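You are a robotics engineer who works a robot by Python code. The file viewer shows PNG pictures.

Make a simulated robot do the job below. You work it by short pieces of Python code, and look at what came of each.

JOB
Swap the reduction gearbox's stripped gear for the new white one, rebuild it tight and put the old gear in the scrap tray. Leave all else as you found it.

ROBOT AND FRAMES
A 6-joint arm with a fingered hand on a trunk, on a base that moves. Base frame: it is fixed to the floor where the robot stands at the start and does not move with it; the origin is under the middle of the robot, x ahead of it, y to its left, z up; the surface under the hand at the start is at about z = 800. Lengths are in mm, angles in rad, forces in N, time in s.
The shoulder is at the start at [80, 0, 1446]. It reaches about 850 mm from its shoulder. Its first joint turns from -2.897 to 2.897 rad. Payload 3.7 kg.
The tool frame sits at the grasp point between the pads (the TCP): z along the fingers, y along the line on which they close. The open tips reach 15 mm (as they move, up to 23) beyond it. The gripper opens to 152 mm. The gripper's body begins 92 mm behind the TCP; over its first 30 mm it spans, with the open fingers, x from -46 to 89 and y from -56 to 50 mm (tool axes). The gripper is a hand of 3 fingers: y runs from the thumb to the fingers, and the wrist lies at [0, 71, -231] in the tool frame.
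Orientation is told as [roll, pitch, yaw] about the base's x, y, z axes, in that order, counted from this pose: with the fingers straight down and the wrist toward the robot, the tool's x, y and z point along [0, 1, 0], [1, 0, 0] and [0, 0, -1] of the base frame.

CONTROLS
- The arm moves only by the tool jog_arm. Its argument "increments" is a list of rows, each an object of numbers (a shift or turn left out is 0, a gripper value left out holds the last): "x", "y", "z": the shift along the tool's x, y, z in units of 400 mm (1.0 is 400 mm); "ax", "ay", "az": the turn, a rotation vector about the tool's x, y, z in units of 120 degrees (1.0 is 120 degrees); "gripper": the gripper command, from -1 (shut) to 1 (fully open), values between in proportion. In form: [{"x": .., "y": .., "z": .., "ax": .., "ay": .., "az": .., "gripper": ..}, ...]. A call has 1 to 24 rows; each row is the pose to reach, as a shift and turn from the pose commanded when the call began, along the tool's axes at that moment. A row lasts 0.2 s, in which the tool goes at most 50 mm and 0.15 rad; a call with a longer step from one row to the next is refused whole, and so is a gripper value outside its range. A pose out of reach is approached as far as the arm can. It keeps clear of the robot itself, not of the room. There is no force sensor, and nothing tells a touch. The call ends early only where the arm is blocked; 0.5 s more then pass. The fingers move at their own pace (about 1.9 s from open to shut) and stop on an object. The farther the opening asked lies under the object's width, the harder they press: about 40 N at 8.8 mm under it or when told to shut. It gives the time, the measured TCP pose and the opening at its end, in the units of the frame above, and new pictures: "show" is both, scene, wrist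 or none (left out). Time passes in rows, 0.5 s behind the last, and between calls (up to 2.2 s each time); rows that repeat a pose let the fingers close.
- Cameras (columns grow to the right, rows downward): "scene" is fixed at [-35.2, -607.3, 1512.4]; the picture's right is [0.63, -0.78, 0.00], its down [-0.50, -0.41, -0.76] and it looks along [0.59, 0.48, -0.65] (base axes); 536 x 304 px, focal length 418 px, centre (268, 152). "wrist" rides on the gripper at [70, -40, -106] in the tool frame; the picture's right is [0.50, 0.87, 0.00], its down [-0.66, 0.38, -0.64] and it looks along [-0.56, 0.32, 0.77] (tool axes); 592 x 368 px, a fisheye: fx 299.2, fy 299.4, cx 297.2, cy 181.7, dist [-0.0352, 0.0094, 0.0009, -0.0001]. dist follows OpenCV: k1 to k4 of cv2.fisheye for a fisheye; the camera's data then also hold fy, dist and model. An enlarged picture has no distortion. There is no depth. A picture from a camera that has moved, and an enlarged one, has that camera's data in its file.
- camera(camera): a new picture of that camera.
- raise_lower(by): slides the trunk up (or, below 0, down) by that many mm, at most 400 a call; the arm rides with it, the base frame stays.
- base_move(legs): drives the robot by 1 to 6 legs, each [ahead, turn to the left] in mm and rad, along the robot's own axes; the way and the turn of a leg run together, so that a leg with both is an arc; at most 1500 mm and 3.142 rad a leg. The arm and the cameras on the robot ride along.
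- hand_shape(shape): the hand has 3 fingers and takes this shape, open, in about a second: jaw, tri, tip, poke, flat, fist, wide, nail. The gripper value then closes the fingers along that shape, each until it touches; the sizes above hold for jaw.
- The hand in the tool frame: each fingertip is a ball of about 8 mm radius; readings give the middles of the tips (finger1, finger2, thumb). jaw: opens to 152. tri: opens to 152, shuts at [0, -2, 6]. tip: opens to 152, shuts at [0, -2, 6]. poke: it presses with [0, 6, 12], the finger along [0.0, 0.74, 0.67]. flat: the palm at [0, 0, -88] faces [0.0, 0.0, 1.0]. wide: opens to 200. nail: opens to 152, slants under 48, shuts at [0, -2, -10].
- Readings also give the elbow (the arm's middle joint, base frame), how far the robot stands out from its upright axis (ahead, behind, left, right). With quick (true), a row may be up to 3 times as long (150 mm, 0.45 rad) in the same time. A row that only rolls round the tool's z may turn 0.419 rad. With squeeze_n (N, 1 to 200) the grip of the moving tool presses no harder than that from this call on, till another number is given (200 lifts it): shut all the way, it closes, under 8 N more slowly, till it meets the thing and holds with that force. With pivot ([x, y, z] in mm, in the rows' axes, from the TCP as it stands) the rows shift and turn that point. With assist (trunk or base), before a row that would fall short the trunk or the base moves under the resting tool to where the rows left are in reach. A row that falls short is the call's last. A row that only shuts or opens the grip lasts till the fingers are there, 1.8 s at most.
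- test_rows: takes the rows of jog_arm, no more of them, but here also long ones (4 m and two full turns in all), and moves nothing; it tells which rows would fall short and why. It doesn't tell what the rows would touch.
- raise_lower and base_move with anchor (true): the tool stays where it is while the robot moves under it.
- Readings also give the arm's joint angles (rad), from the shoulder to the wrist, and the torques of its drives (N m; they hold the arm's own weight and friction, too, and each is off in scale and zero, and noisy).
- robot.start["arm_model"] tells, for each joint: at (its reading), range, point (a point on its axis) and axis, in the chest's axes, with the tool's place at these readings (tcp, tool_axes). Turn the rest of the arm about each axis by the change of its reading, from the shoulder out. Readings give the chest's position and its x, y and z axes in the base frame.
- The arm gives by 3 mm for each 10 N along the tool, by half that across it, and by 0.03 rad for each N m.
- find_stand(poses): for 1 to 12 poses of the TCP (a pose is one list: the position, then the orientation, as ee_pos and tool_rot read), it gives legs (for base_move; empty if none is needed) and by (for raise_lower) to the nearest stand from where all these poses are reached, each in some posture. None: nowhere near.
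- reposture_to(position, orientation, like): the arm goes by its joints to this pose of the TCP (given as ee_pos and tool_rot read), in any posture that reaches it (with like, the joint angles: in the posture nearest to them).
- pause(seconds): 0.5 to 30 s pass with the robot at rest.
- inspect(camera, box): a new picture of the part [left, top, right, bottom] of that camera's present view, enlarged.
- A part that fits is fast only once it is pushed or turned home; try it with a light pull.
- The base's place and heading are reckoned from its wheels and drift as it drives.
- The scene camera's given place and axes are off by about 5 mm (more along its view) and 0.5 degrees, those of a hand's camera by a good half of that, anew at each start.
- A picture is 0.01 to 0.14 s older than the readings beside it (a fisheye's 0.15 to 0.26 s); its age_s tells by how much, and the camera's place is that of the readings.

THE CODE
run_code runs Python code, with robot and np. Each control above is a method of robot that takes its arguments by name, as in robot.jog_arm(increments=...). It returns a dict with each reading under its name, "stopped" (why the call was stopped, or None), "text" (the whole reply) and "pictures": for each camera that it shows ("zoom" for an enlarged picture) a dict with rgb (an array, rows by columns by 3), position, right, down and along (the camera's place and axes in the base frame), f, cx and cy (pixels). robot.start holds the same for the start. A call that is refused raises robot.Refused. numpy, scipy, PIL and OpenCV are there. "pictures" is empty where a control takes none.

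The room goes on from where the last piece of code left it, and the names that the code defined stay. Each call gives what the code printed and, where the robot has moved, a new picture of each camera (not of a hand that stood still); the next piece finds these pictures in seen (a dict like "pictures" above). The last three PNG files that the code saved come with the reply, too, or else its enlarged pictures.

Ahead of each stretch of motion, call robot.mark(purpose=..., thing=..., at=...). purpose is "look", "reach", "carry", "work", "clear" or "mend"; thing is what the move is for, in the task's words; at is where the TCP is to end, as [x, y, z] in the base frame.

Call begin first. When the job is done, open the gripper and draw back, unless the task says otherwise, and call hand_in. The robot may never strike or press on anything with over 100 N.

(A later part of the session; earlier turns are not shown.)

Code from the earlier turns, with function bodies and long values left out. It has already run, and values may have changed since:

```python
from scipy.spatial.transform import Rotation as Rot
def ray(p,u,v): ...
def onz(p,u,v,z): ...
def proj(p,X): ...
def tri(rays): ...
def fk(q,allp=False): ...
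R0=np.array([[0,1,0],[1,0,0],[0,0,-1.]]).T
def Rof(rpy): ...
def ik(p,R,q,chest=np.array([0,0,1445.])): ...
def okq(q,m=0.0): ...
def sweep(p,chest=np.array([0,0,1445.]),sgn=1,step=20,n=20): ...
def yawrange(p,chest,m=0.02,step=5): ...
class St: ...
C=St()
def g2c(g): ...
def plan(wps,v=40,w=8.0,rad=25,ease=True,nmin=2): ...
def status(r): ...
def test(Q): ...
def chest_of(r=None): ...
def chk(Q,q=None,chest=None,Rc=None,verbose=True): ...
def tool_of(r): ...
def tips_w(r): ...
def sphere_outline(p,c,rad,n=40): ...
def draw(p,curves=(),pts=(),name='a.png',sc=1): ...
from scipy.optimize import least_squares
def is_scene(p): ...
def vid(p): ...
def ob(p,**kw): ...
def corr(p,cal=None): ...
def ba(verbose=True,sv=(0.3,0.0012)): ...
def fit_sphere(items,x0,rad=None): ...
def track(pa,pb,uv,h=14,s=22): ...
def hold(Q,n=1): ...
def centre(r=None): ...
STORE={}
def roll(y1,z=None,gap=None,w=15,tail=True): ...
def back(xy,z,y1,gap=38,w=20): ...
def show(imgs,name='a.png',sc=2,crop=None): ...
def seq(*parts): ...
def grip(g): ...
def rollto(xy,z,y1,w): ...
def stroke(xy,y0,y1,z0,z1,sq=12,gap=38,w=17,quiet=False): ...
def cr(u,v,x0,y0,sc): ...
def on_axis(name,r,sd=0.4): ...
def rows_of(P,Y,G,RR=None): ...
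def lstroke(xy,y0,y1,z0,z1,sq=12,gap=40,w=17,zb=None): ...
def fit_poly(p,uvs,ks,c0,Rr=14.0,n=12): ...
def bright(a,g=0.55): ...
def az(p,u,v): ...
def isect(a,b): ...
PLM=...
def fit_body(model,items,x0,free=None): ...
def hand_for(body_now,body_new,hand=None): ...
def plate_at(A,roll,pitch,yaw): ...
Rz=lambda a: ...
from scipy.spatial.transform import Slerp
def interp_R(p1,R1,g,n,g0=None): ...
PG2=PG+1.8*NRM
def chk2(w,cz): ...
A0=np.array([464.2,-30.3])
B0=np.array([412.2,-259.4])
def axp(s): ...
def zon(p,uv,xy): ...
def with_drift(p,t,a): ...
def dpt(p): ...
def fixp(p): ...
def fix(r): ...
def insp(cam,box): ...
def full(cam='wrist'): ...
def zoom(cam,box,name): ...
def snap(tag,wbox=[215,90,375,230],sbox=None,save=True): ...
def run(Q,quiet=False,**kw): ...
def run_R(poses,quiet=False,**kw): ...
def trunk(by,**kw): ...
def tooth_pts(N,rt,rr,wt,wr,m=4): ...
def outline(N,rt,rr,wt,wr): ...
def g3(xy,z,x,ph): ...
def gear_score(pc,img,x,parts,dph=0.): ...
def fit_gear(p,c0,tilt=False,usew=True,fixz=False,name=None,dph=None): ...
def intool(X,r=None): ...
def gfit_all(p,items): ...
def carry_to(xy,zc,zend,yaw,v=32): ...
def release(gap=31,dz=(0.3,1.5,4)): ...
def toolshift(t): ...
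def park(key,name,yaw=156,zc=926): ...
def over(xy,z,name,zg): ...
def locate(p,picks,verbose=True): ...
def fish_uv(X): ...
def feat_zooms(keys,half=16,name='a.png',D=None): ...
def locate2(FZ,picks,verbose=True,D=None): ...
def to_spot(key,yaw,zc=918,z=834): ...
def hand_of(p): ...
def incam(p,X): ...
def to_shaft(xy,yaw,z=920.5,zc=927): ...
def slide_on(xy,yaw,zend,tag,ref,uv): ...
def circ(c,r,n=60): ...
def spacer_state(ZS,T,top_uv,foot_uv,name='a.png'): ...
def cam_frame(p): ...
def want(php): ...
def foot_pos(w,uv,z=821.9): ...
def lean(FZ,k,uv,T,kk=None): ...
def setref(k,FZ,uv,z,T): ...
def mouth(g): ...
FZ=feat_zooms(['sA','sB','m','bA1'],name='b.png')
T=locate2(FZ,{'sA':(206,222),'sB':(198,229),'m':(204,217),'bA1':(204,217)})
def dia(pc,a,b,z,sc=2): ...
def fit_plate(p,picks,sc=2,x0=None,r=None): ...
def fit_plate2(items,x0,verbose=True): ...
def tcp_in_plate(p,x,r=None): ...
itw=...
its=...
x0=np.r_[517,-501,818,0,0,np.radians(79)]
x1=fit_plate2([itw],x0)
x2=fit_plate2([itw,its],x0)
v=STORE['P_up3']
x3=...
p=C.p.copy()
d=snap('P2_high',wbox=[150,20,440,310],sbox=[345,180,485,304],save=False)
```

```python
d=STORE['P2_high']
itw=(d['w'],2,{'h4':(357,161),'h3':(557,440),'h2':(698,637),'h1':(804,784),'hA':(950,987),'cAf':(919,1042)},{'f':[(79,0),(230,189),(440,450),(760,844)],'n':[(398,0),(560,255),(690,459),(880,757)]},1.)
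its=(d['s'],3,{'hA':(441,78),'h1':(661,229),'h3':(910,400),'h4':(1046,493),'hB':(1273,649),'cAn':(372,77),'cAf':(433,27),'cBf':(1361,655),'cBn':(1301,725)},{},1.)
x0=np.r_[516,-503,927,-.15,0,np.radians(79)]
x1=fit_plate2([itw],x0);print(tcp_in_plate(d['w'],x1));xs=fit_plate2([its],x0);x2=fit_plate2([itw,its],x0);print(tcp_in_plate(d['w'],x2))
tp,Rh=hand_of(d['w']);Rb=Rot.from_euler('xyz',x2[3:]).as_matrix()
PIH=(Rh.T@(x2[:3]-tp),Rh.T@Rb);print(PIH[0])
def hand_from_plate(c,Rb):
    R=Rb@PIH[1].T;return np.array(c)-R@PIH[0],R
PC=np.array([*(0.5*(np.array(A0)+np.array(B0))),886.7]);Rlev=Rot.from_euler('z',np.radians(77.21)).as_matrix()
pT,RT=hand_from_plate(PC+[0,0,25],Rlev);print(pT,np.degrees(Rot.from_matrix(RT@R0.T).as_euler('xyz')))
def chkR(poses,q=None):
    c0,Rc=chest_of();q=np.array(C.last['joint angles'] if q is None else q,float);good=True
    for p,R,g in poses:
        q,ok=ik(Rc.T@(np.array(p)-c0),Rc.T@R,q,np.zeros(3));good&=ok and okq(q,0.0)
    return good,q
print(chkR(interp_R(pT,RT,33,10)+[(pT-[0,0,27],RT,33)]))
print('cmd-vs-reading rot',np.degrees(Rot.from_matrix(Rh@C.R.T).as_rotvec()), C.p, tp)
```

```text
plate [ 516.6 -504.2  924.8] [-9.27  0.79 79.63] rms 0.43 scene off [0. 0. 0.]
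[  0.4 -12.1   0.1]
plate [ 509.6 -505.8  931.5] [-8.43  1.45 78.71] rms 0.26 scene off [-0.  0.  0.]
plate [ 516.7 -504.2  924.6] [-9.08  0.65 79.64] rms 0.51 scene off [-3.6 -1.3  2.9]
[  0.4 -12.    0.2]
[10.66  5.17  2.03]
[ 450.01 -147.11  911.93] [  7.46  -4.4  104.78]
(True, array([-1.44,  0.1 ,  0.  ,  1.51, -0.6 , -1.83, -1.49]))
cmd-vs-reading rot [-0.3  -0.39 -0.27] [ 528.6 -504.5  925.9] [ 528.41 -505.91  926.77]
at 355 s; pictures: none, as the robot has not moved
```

```python
D=Rlev@Rb.T;RTc=D@C.R
p0=C.p.copy();pe=pT+[0,0,-1.2]
sv=(C.p.copy(),C.yaw,C.gap)
Q=hold(plan([(pe[0]+3,pe[1]-12,926,C.yaw,33),(*pe,C.yaw,33)],v=36,w=8,rad=14),2)
sl=Slerp([0,1],Rot.from_matrix([C.R,RTc]));n=len(Q)
poses=[(q[:3],sl(min(1,(i+1)/8.)).as_matrix(),33) for i,q in enumerate(Q)]
print(Q[:,:3].round(1),chkR(poses))
robot.mark(purpose='carry',thing='top plate onto the studs',at=list(pe-[0,0,25]))
r=run_R(poses)
d=snap('P2_overbox',wbox=[150,20,440,310],sbox=[190,130,300,235],save=False);show([d['w']],'a.png',2);show([d['s']],'b.png',3)
```

```text
[[ 524.3 -484.7  925.9]
 [ 517.  -451.7  925.9]
 [ 509.8 -418.7  925.9]
 [ 502.6 -385.6  925.9]
 [ 495.4 -352.6  925.9]
 [ 488.1 -319.6  926. ]
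 [ 480.9 -286.6  926. ]
 [ 473.7 -253.6  926. ]
 [ 466.5 -220.5  926. ]
 [ 459.2 -187.5  926. ]
 [ 452.1 -155.6  921. ]
 [ 450.  -147.1  910.7]
 [ 450.  -147.1  910.7]
 [ 450.  -147.1  910.7]] (True, array([-1.43,  0.1 ,  0.  ,  1.61, -0.61, -1.91, -1.56]))
t 358.4 pos [449.3, -146.4, 911.7] rot [  7.33  -4.58 104.89] gap 36.6 stopped None | err [-0.71  0.71  0.97]
  tips [[24.1, 13.9, 5.8], [-10.6, 5.5, 0.5], [0.0, -14.9, 0.9]] q [-1.436, 0.098, 0.0, 1.62, -0.618, -1.915, -1.559] tq [-1.8, 8.03, -1.28, 5.63, -0.23, -0.18, 0.14] chest [124.2, -176.8, 1478.6]
at 358 s; pictures: scene, wrist, a.png, b.png
```

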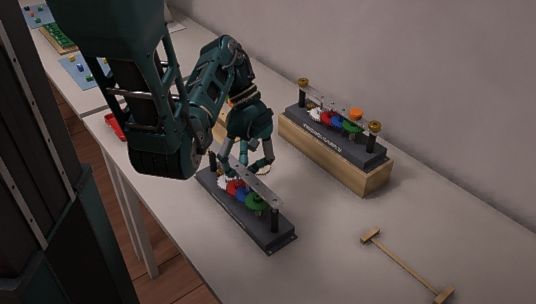

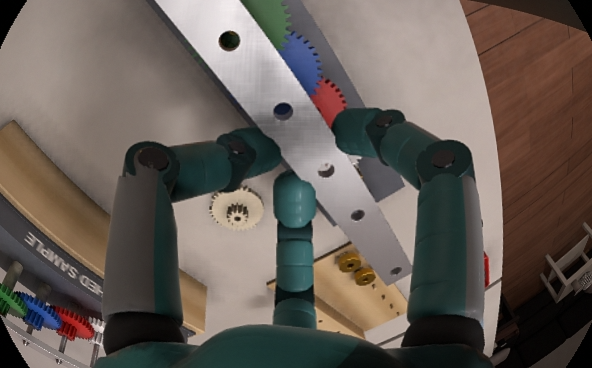

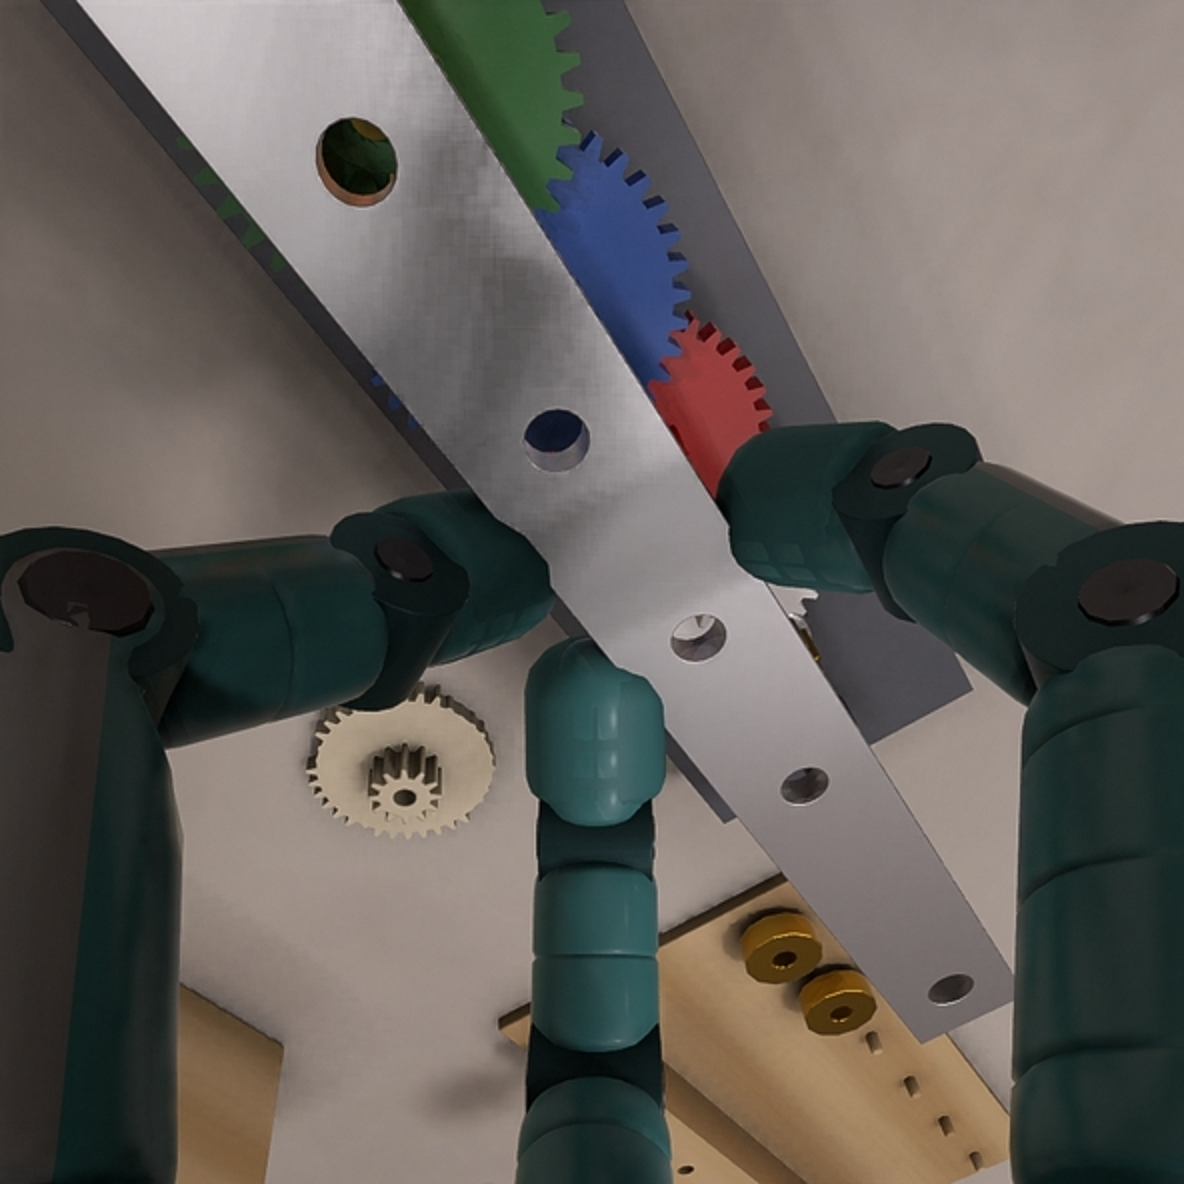

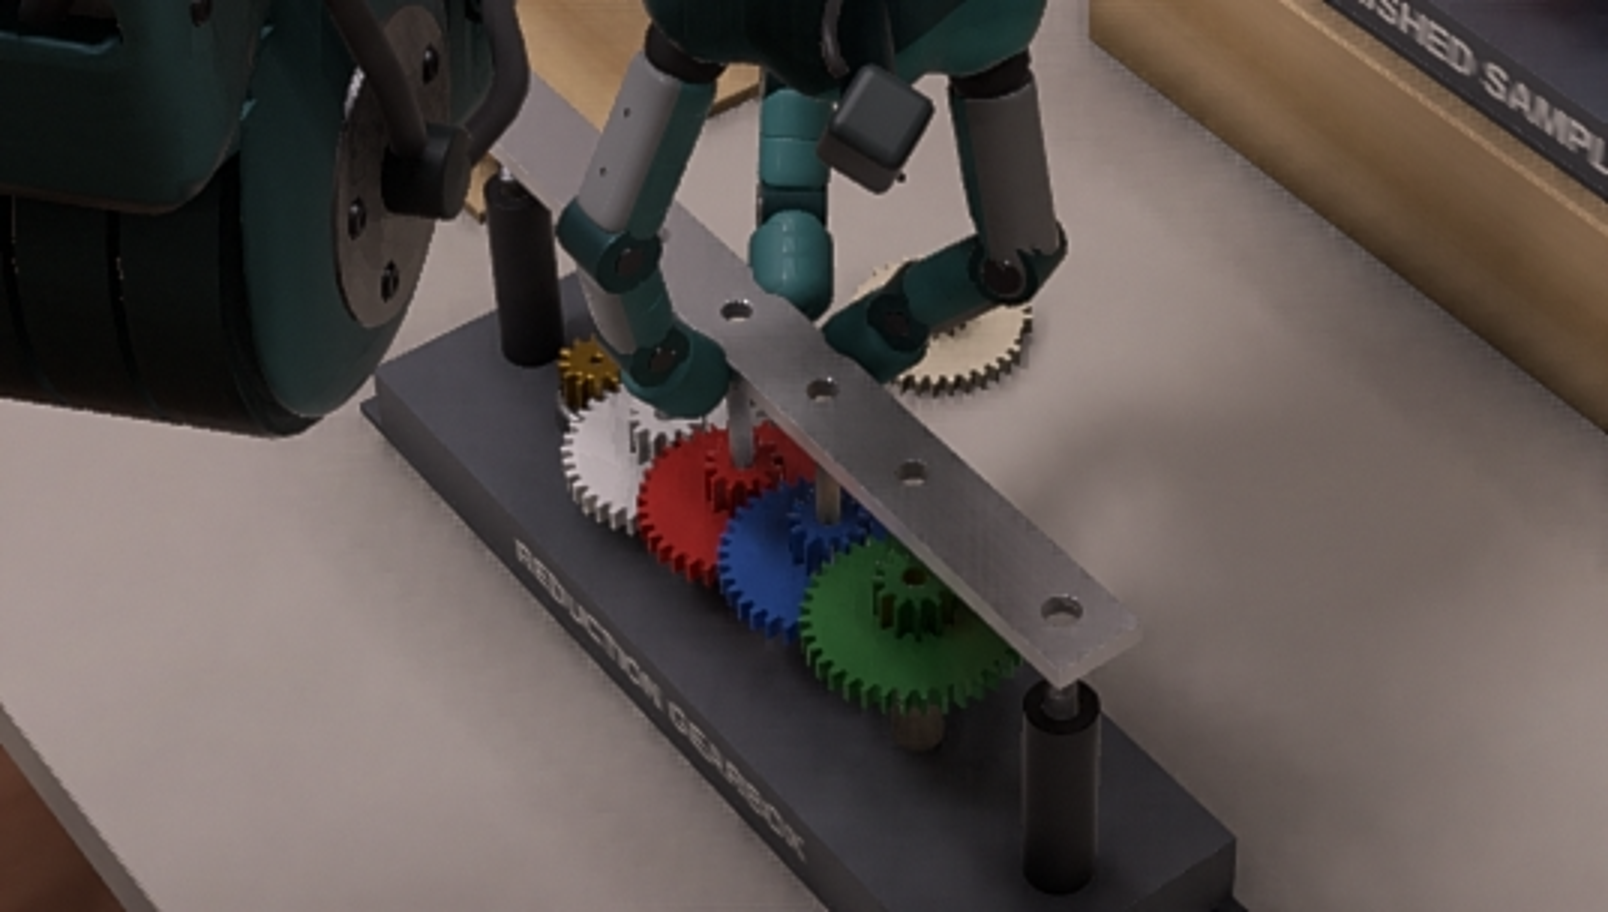

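```python
FZold=FZ;Told=T
zB=insp('scene',[255,190,295,225]);zA=insp('scene',[192,140,232,185])
show([zB],'a.png',2);show([zA],'b.png',2)
zw=insp('wrist',[315,165,425,295]);show([zw],'c.png',2)
STORE['P2_overbox'].update(zB=zB,zA=zA,zw=zw)
```

```text
at 358 s; pictures: a.png, b.png, c.png
```

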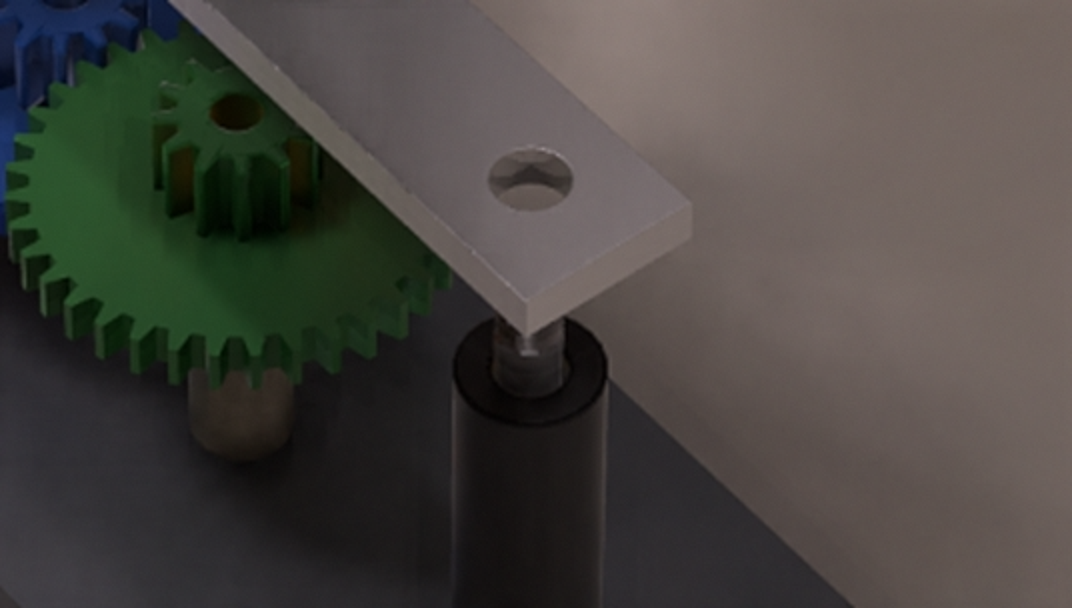

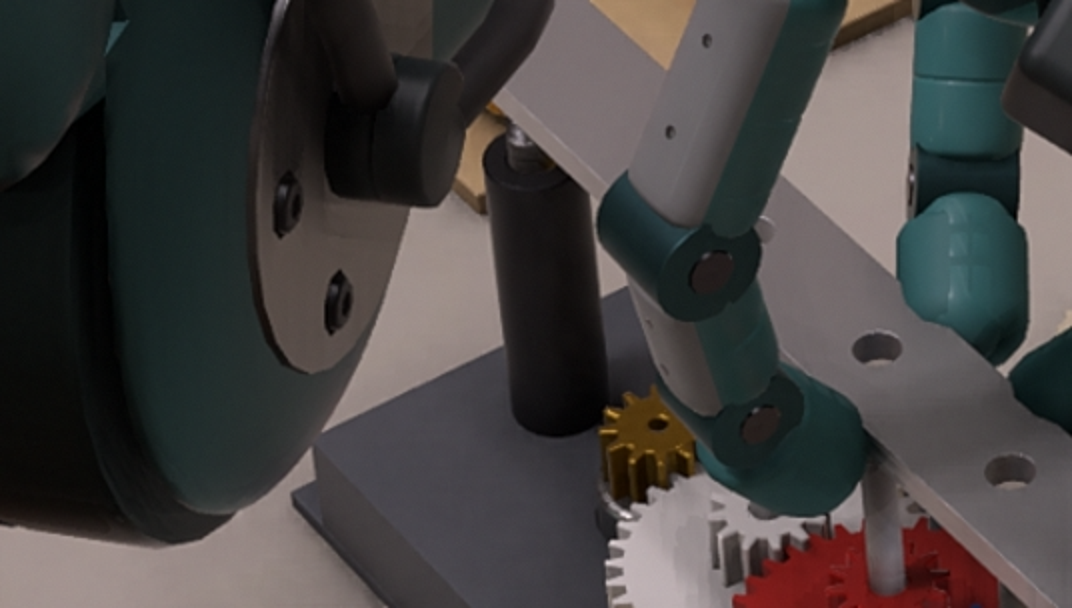

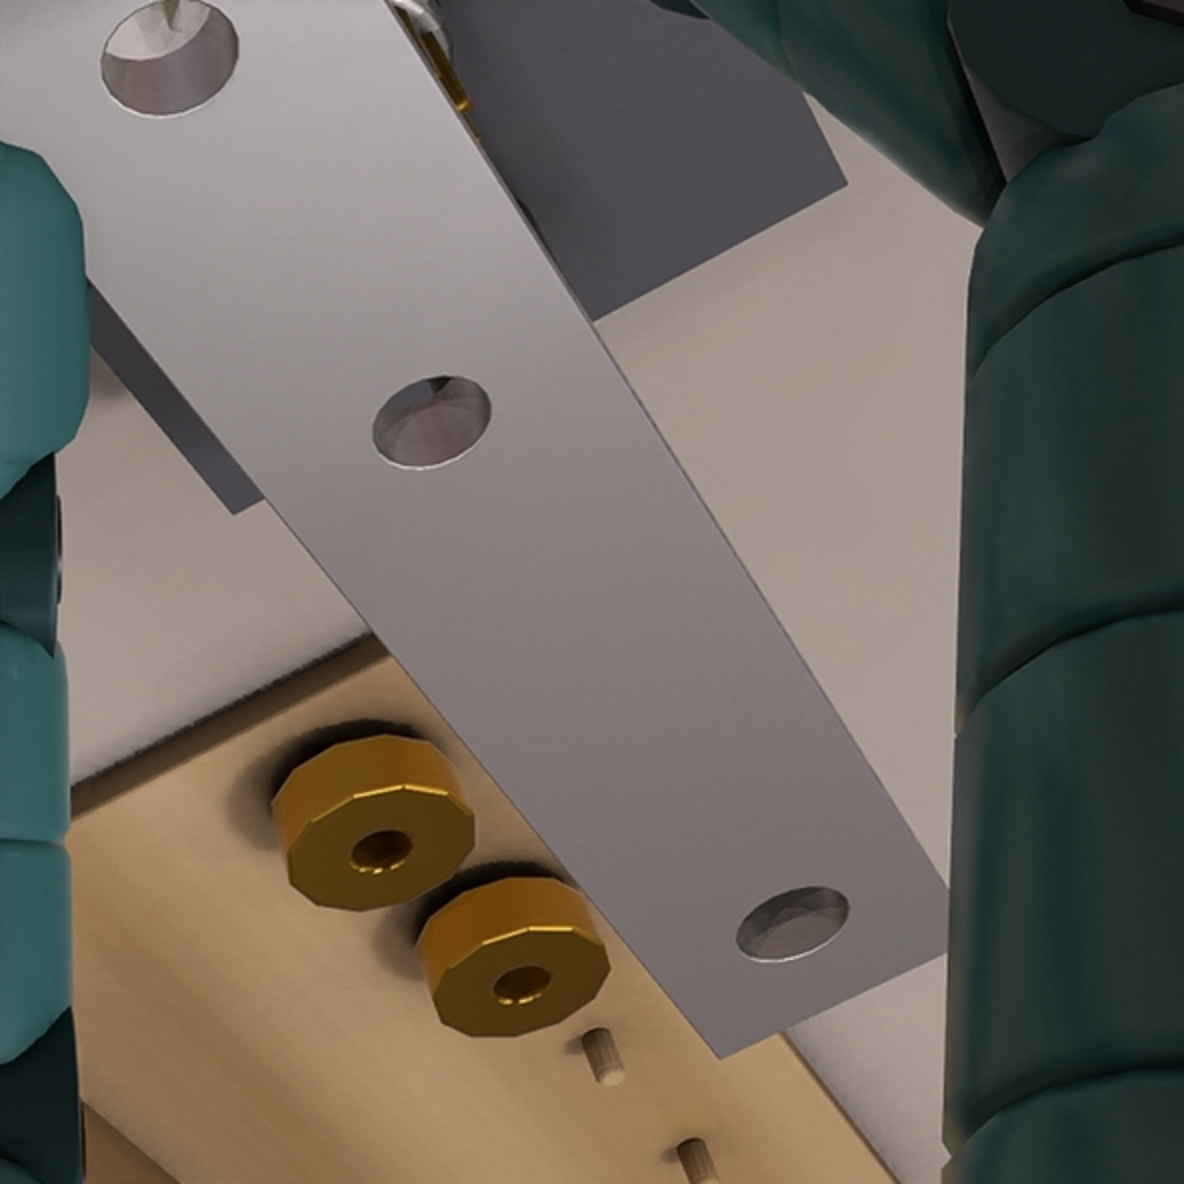

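```python
PLM.update(hA=(117.45,0,0),hB=(-117.45,0,0),h1=(46.46,0,0),h2=(10.46,0,0),h3=(-25.54,0,0),h4=(-61.54,0,0),cAn=(131.3,12,0),cAf=(131.3,-12,0),cBn=(-131.3,12,0),cBf=(-131.3,-12,0))
O=np.r_[PC[:2],0.]
def gbx(k,bp):
    hw,hl,zb,y0,x0_=bp
    P={'sA':(117.45,0,895.4),'sB':(-117.45,0,895.4),'m':(82.46,0,843),'pB':(-117.45,0,881),'pA':(117.45,0,881),
       'bA1':(x0_+hl,y0+hw,zb),'bA2':(x0_+hl,y0-hw,zb),'bB1':(x0_-hl,y0+hw,zb),'bB2':(x0_-hl,y0-hw,zb)}
    return O+Rlev@np.array(P[k],float)
def bundle(views,xp0,verbose=True,pri=None):
    """views: list of (camid, picture, scale, gearbox pts, gearbox edges, plate pts, plate edges, sigma_px)"""
    ids=sorted({v[0] for v in views});PCS=[corr(v[1]) for v in views]
    def f(x):
        xp=x[:6];bp=x[6:11];cams={k:x[11+6*i:17+6*i] for i,k in enumerate(ids)};Rb=Rot.from_euler('xyz',xp[3:]).as_matrix();res=[]
        for v,pc in zip(views,PCS):
            cid,p,sc,gp,ge,pp,pe,sg=v;c=cams[cid];Rc=Rot.from_rotvec(c[3:]);c0=pc['position']
            pr=lambda X:proj(pc,Rc.apply(np.atleast_2d(X)-c0)+c0+c[:3]);U=lambda uv:(np.array(uv,float)+.5)/sc-.5
            pl=lambda q:xp[:3]+Rb@np.array(q,float)
            for k,uv in gp.items(): res+=list((pr(gbx(k,bp))[0]-U(uv))/sg)
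            for k,uv in pp.items(): res+=list((pr(pl(PLM[k]))[0]-U(uv))/sg)
            L=[((0.8*gbx(a,bp)+0.2*gbx(b,bp),0.4*gbx(a,bp)+0.6*gbx(b,bp)),uvs) for (a,b),uvs in ge.items()]+[((pl((-40,12 if e=='n' else -12,0)),pl((100,12 if e=='n' else -12,0))),uvs) for e,uvs in pe.items()]
            for (A_,B_),uvs in L:
                # plane through the camera and the edge
                A2=Rc.apply(A_-c0)+c[:3];B2=Rc.apply(B_-c0)+c[:3];nn=np.cross(A2,B2);nn/=np.linalg.norm(nn)
                for uv in uvs:
                    rr=ray(pc,*U(uv));dv=rr[1] if isinstance(rr,tuple) else rr;dv=np.array(dv)/np.linalg.norm(dv);res.append(nn@dv*pc['f']/sg)
        for k,c in cams.items(): res+=list(c/(np.array([3,3,3,.005,.005,.008]) if k!='S' else np.array([2,2,2,.003,.003,.003])))
        res+=list((bp-np.array([40.3,137.5,821.57,0,0]))/np.array([1,2,0.4,0.3,0.5]))
        return np.array(res)
    x0=np.r_[xp0,40.3,137.5,821.57,0,0,np.zeros(6*len(ids))]
    s=least_squares(f,x0,x_scale=np.r_[1,1,1,.01,.01,.01,1,1,1,1,1,np.tile([1,1,1,.003,.003,.003],len(ids))]);x=s.x
    Rb=Rot.from_euler('xyz',x[3:6]).as_matrix();cov=np.linalg.inv(s.jac.T@s.jac)
    out={k:Rlev.T@(x[:3]+Rb@(np.array(PLM[k])-[0,0,5.7])-gbx(g,x[6:11])) for k,g in (('hA','sA'),('hB','sB'))}
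    if verbose:
        print('plate',x[:3].round(1),np.degrees(x[3:6]).round(2),'base',x[6:11].round(2),'rms',np.sqrt(np.mean(s.fun**2)).round(2),'max',np.abs(s.fun).max().round(1),'sd',np.sqrt(np.diag(cov))[:3].round(2),np.degrees(np.sqrt(np.diag(cov))[3:6]).round(2))
        print('mouth-stud (along A, near, up)',{k:v.round(2) for k,v in out.items()})
    return x,out,s
s_=FZold['m']['s']
VSTAT=[('W1',FZold['sA'],s_,{'sA':(206,222)},{}, {},{},1.5),('W1',FZold['sB'],s_,{'sB':(198,229)},{('bA1','bB1'):[(198,399),(399,154)]},{},{},1.5),
 ('W1',FZold['m'],s_,{'m':(204,217),'bA1':(302,352)},{('bA1','bA2'):[(0,244),(190,311)],('bA1','bB1'):[(399,233)]},{},{},1.5),
 ('W1',STORE['G2_rel']['w'],2,{}, {('bA1','bB1'):[(1183,153),(968,425),(352,1183)],('bA2','bB2'):[(290,0),(50,490)]},{},{},1.0),
 ('S',STORE['G2_over']['s'],3,{'bA1':(201,272),'bA2':(538,112),'sB':(1166,682)},{},{},{},0.6)]
d=STORE['P2_overbox']
VNOW=[('W2',d['w'],2,{'bA1':(971,689),'bA2':(725,823)},{('bA1','bB1'):[(625,0),(835,418)],('bA2','bB2'):[(43,0),(440,483)]},{'h4':(357,162),'h3':(557,440),'h2':(698,637),'h1':(804,786),'hA':(951,988),'cAf':(920,1043)},{'f':[(79,0),(230,189),(440,450),(760,844)],'n':[(398,0),(560,255),(690,459),(880,757)]},0.5),
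 ('W2',d['zw'],2,{'bA1':(848,184),'bA2':(233,515)},{},{'h2':(170,57),'h1':(432,422),'hA':(792,923),'cAf':(723,1058)},{'n':[(390,0),(594,321),(945,885)],'f':[(266,499),(580,882)]},1.0),
 ('S',d['zB'],2,{'pB':(530,368)},{('bA2','bB2'):[(612,378),(855,606)]},{'hB':(531,179),'cBn':(527,300),'cBf':(691,202)},{},1.0),
 ('S',d['zA'],2,{'bA1':(313,445),'m':(658,424)},{},{'h2':(877,347),'h3':(1010,471)},{'f':[(590,0),(667,70)]},1.0),
 ('S',d['s'],3,{'bB2':(1236,838)},{},{'h4':(912,471)},{},0.6)]
x,out,s=bundle(VSTAT+VNOW,np.r_[PC+[0,0,25],0,0,np.radians(77.2)])
print(s.fun.round(1))
```

```text
plate [ 438.3 -144.7  911.9] [-0.32  0.11 77.18] base [ 40.   137.1  822.13   0.04   0.37] rms 0.81 max 2.6 sd [0.4  0.41 0.53] [0.61 0.09 0.05]
mouth-stud (along A, near, up) {'hA': array([ 0.19, -0.16, 10.55]), 'hB': array([ 0.19, -0.06, 11.02])}
[ 0.6  0.2 -0.1 -0.1 -1.1  0.6 -0.1  0.4  0.  -0.  -0.6  0.5  0.5 -0.8  1.2  0.5 -1.1  1.3 -0.   1.5  0.  -0.5 -0.1  0.6  2.   0.3 -1.2  0.3  0.3 -0.3  0.2
 -0.   1.1  0.7  1.2 -0.7  0.4  0.9  1.4  0.5  1.1 -0.3  0.8 -1.3 -1.1  0.   0.9  0.   0.9  0.1 -1.  -2.6 -0.5 -0.6 -0.8 -0.6  0.3 -0.9  0.3 -1.   0.8 -0.1
 -1.7 -0.2 -0.7 -1.3  0.5  0.6 -0.9 -0.2 -1.5  0.2 -0.5 -0.8 -0.2  0.5 -0.8 -0.8 -0.8 -0.9 -2.6  0.9  0.5  0.5  1.   0.7  0.3  0.5  0.4  0.7 -0.2  1.   1.4
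 -0.9 -0.4  0.4 -0.3 -0.5  0.1  0.2  0.2  1.   0.3  0.7  0.8 -0.2 -0.1  0.   0.6 -0.1  0.7 -0.3 -0.2  1.4  0.1  0.7]
at 358 s; pictures: none, as the robot has not moved
```

```python
p=C.p.copy();Rp=C.R.copy();Z0=p[2]
def lower(dzs,off=(0,0)): return run_R([([p[0]+off[0],p[1]+off[1],Z0-dz],Rp,33) for dz in dzs])
r=lower((3,7,10,12.5,14.5,14.5))
d=snap('P2_onstuds',wbox=[150,20,440,310],sbox=[190,130,300,235],save=False)
for uv in ((357,161),(557,440),(951,988),(920,1043)):
    q,m=track(STORE['P2_overbox']['w'],d['w'],np.array(uv)/2,h=20,s=14);print(q-np.array(uv)/2,m)
zB=insp('scene',[255,190,295,225]);show([zB],'a.png',2);show([d['w']],'b.png',2)
```

```text
t 359.6 pos [450.8, -147.3, 897.1] rot [  7.33  -4.58 104.89] gap 36.6 stopped None | err [ 0.79 -0.19  0.87]
  tips [[24.1, 13.9, 5.8], [-10.6, 5.5, 0.5], [0.0, -14.9, 0.9]] q [-1.435, 0.099, 0.0, 1.562, -0.606, -1.869, -1.529] tq [-2.79, 9.04, -1.51, 5.39, -0.32, -0.27, 0.26] chest [124.2, -176.4, 1478.6]
[-0.07  0.11] 0.9801219
[0.01 0.21] 0.925172
[0.12 0.04] 0.9964496
[ 5.84 12.21] 0.5604374
at 360 s; pictures: scene, wrist, a.png, b.png
```

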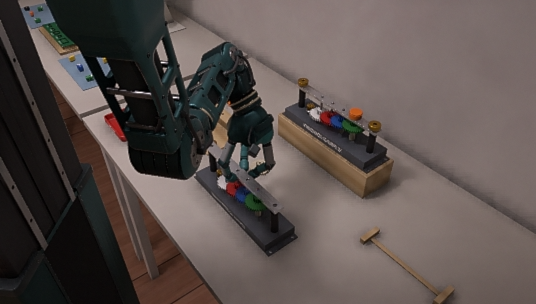

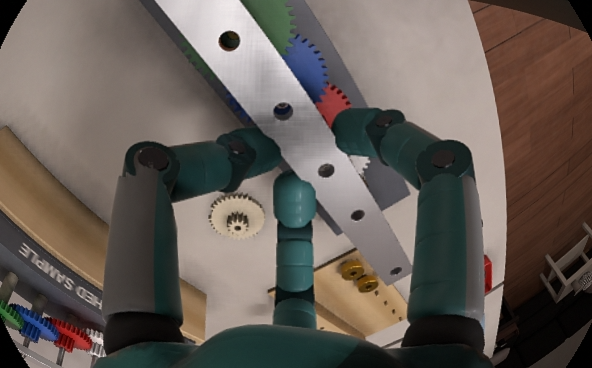

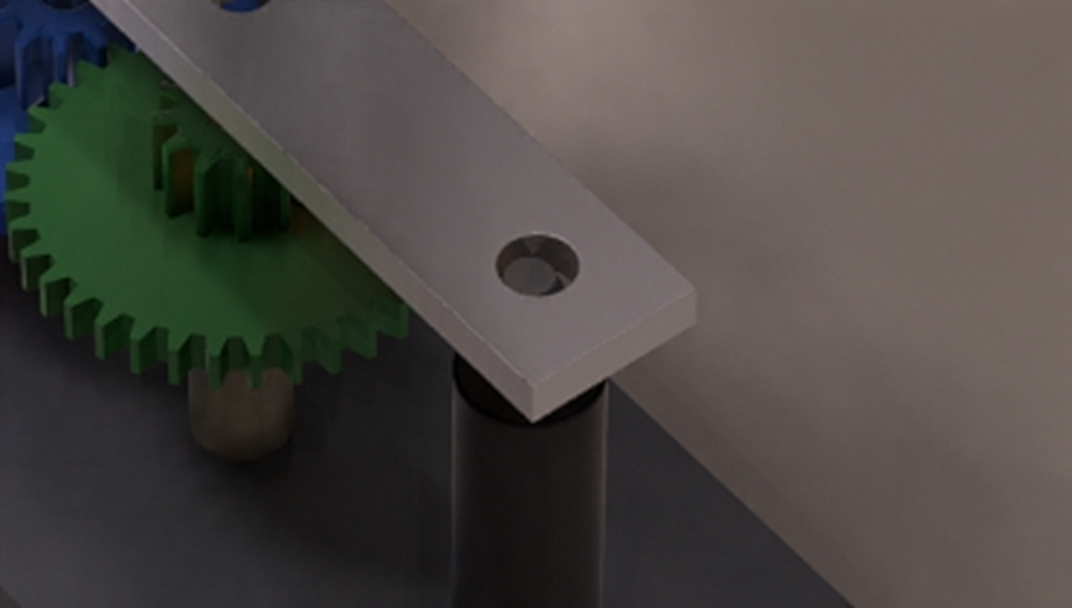

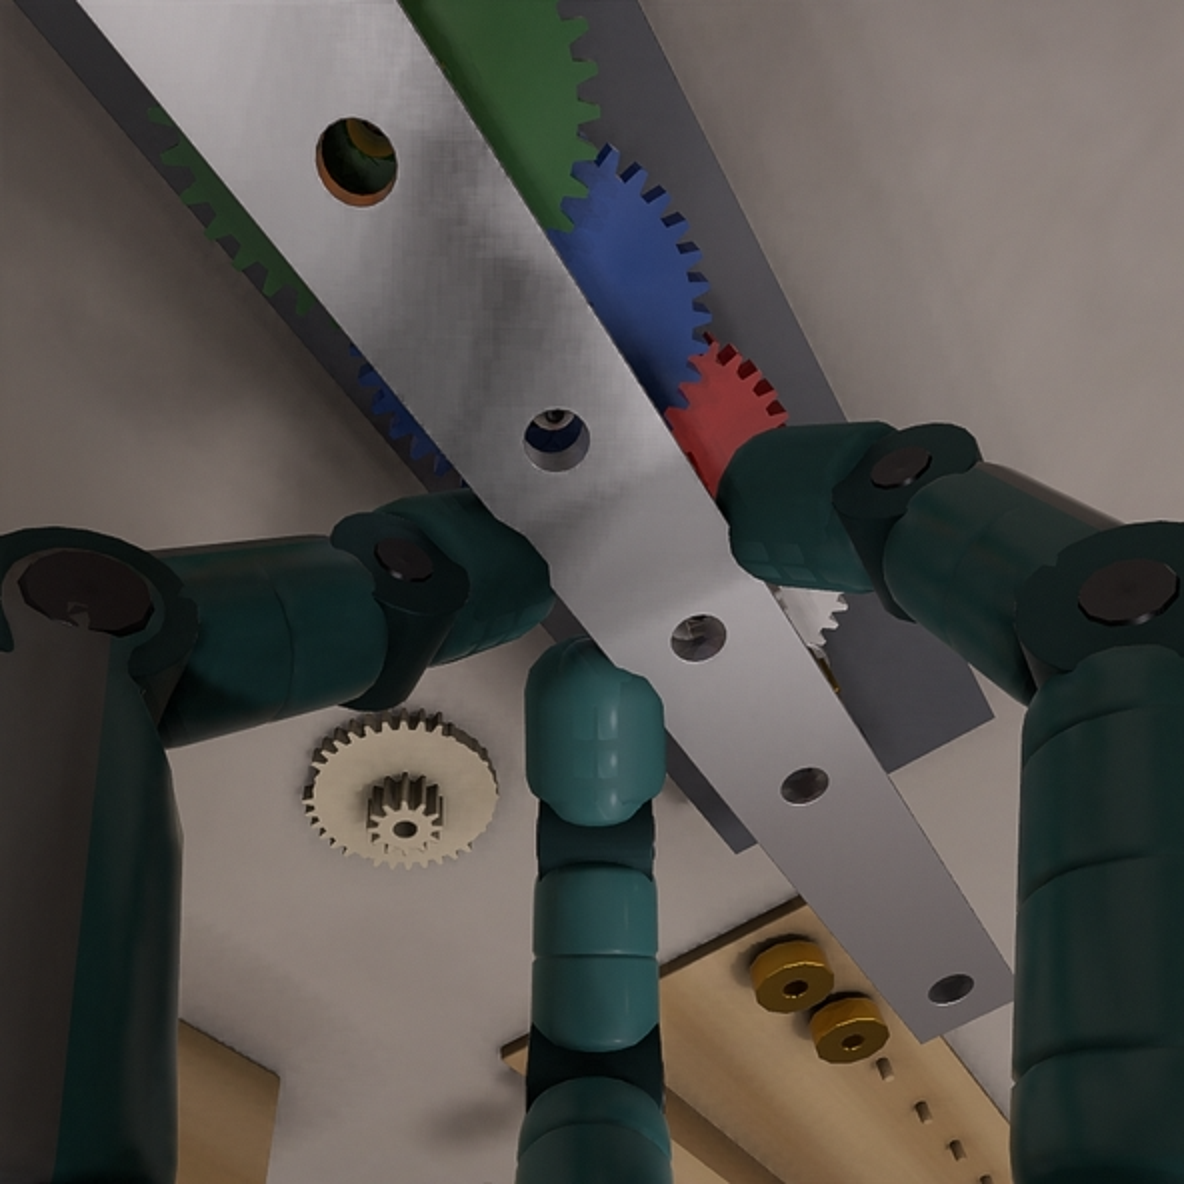

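```python
def pcheck(tag):
    d=snap(tag,wbox=[150,20,440,310],save=False)
    for uv in ((357,161),(951,988)):
        q,m=track(STORE['P2_overbox']['w'],d['w'],np.array(uv)/2,h=20,s=14);print(q-np.array(uv)/2,m)
    zB=insp('scene',[225,165,295,225]);show([zB],'a.png',2);show([d['w']],'b.png',2)
r=lower((15.3,17,18.7,20.3,20.3),(-0.6,0.9));pcheck('P2_onpins')
```

```text
t 360.7 pos [450.8, -146.9, 892.0] rot [  7.33  -4.58 104.89] gap 36.6 stopped None | err [ 1.39 -0.69  1.57]
  tips [[24.1, 13.9, 5.8], [-10.6, 5.5, 0.5], [0.0, -14.9, 0.9]] q [-1.435, 0.099, 0.0, 1.538, -0.602, -1.85, -1.513] tq [-2.32, 8.83, -1.46, 5.17, -0.28, -0.29, 0.26] chest [124.2, -176.4, 1478.6]
[-0.03  0.1 ] 0.96854115
[-0.17  0.05] 0.71524644
at 361 s; pictures: scene, wrist, a.png, b.png
```

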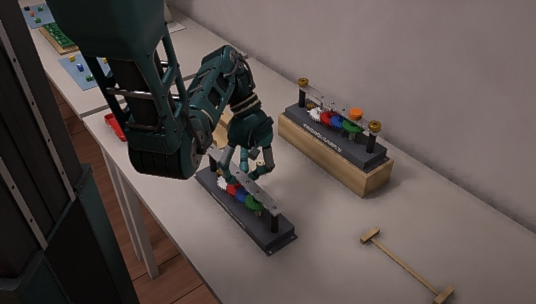

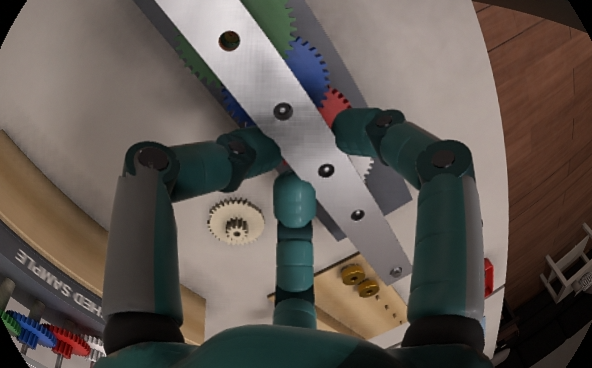

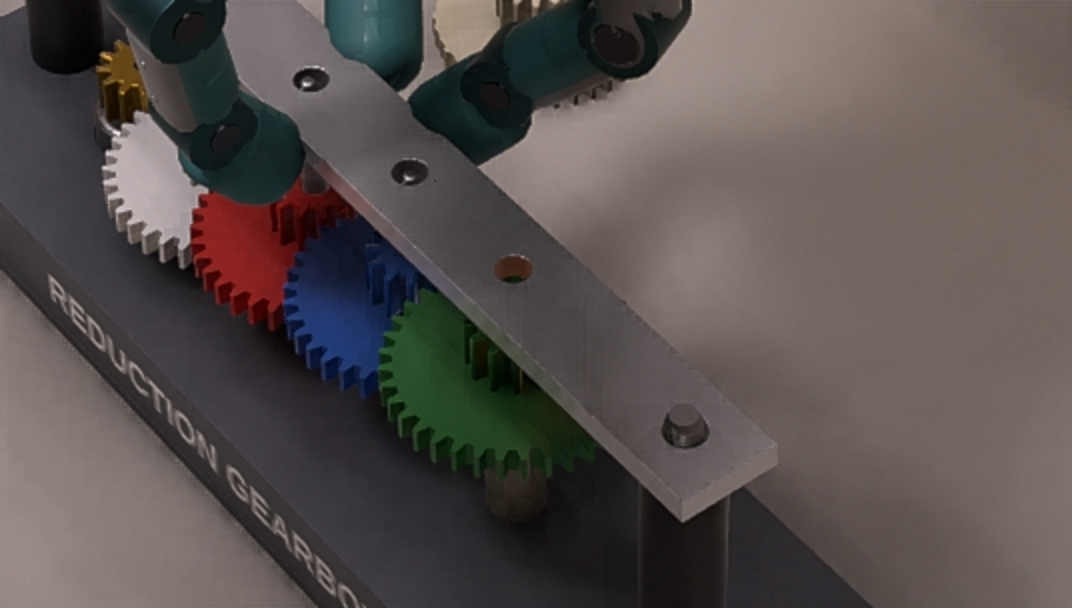

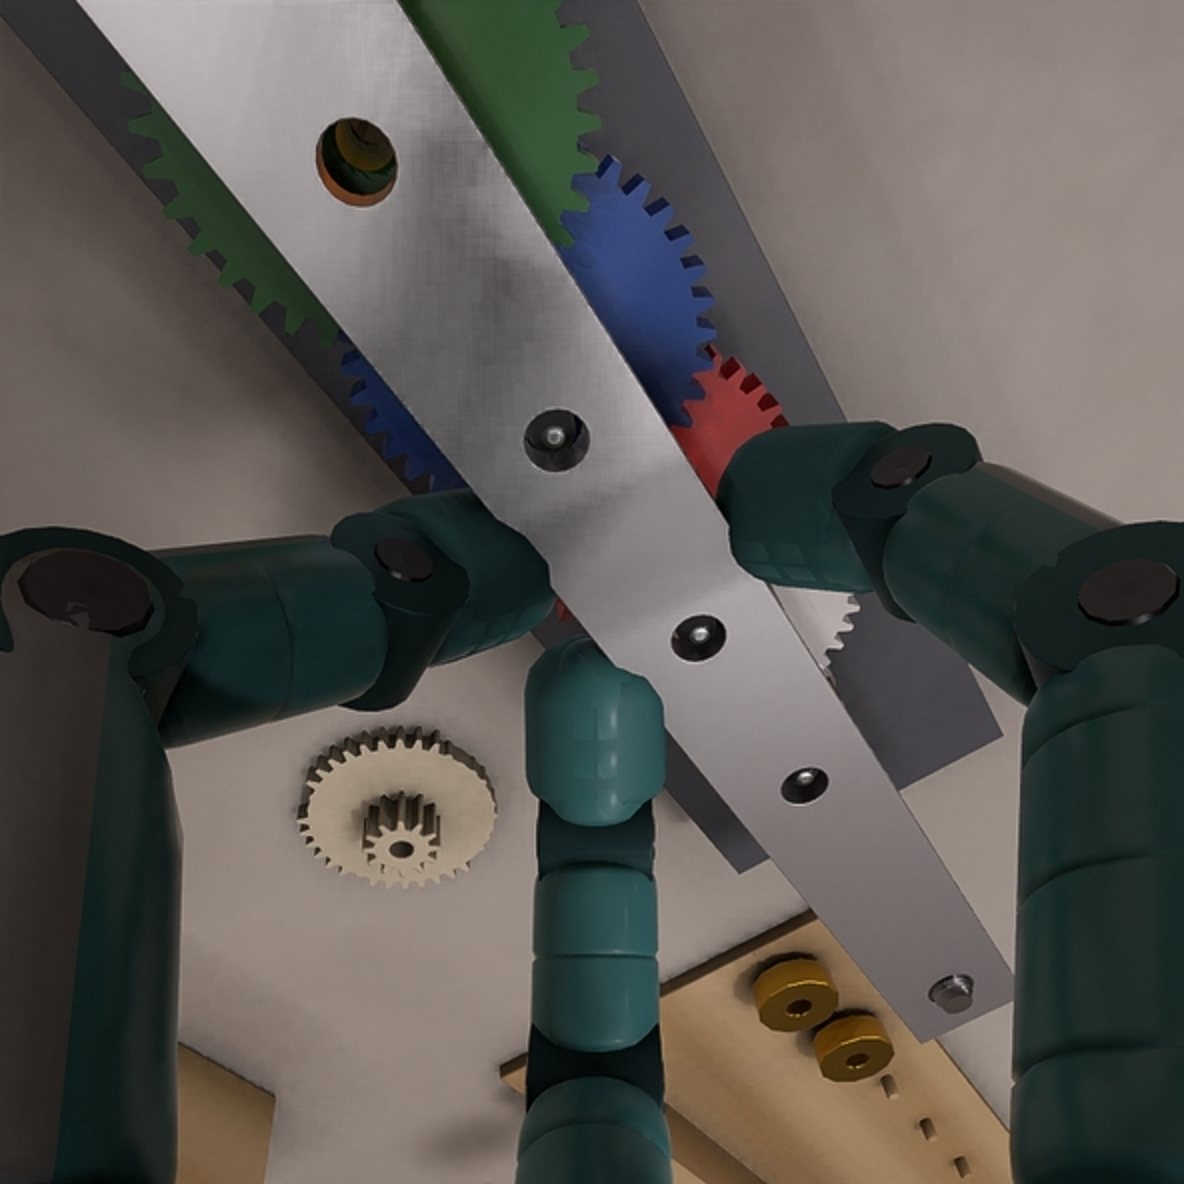

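```python
r=lower((22.5,24.5,26,26),(-0.6,0.9));pcheck('P2_seated')
```

```text
t 361.6 pos [451.1, -147.0, 886.9] rot [  7.33  -4.58 104.89] gap 36.6 stopped None | err [ 1.69 -0.79  2.17]
  tips [[24.1, 13.9, 5.8], [-10.2, 5.6, -1.0], [0.0, -14.9, 0.9]] q [-1.435, 0.103, 0.0, 1.517, -0.599, -1.834, -1.503] tq [-2.12, 8.97, -1.12, 5.27, -0.25, -0.27, 0.26] chest [124.0, -176.4, 1478.6]
[-0.12  0.23] 0.9398958
[-2.72  7.53] 0.41213307
at 362 s; pictures: scene, wrist, a.png, b.png
```

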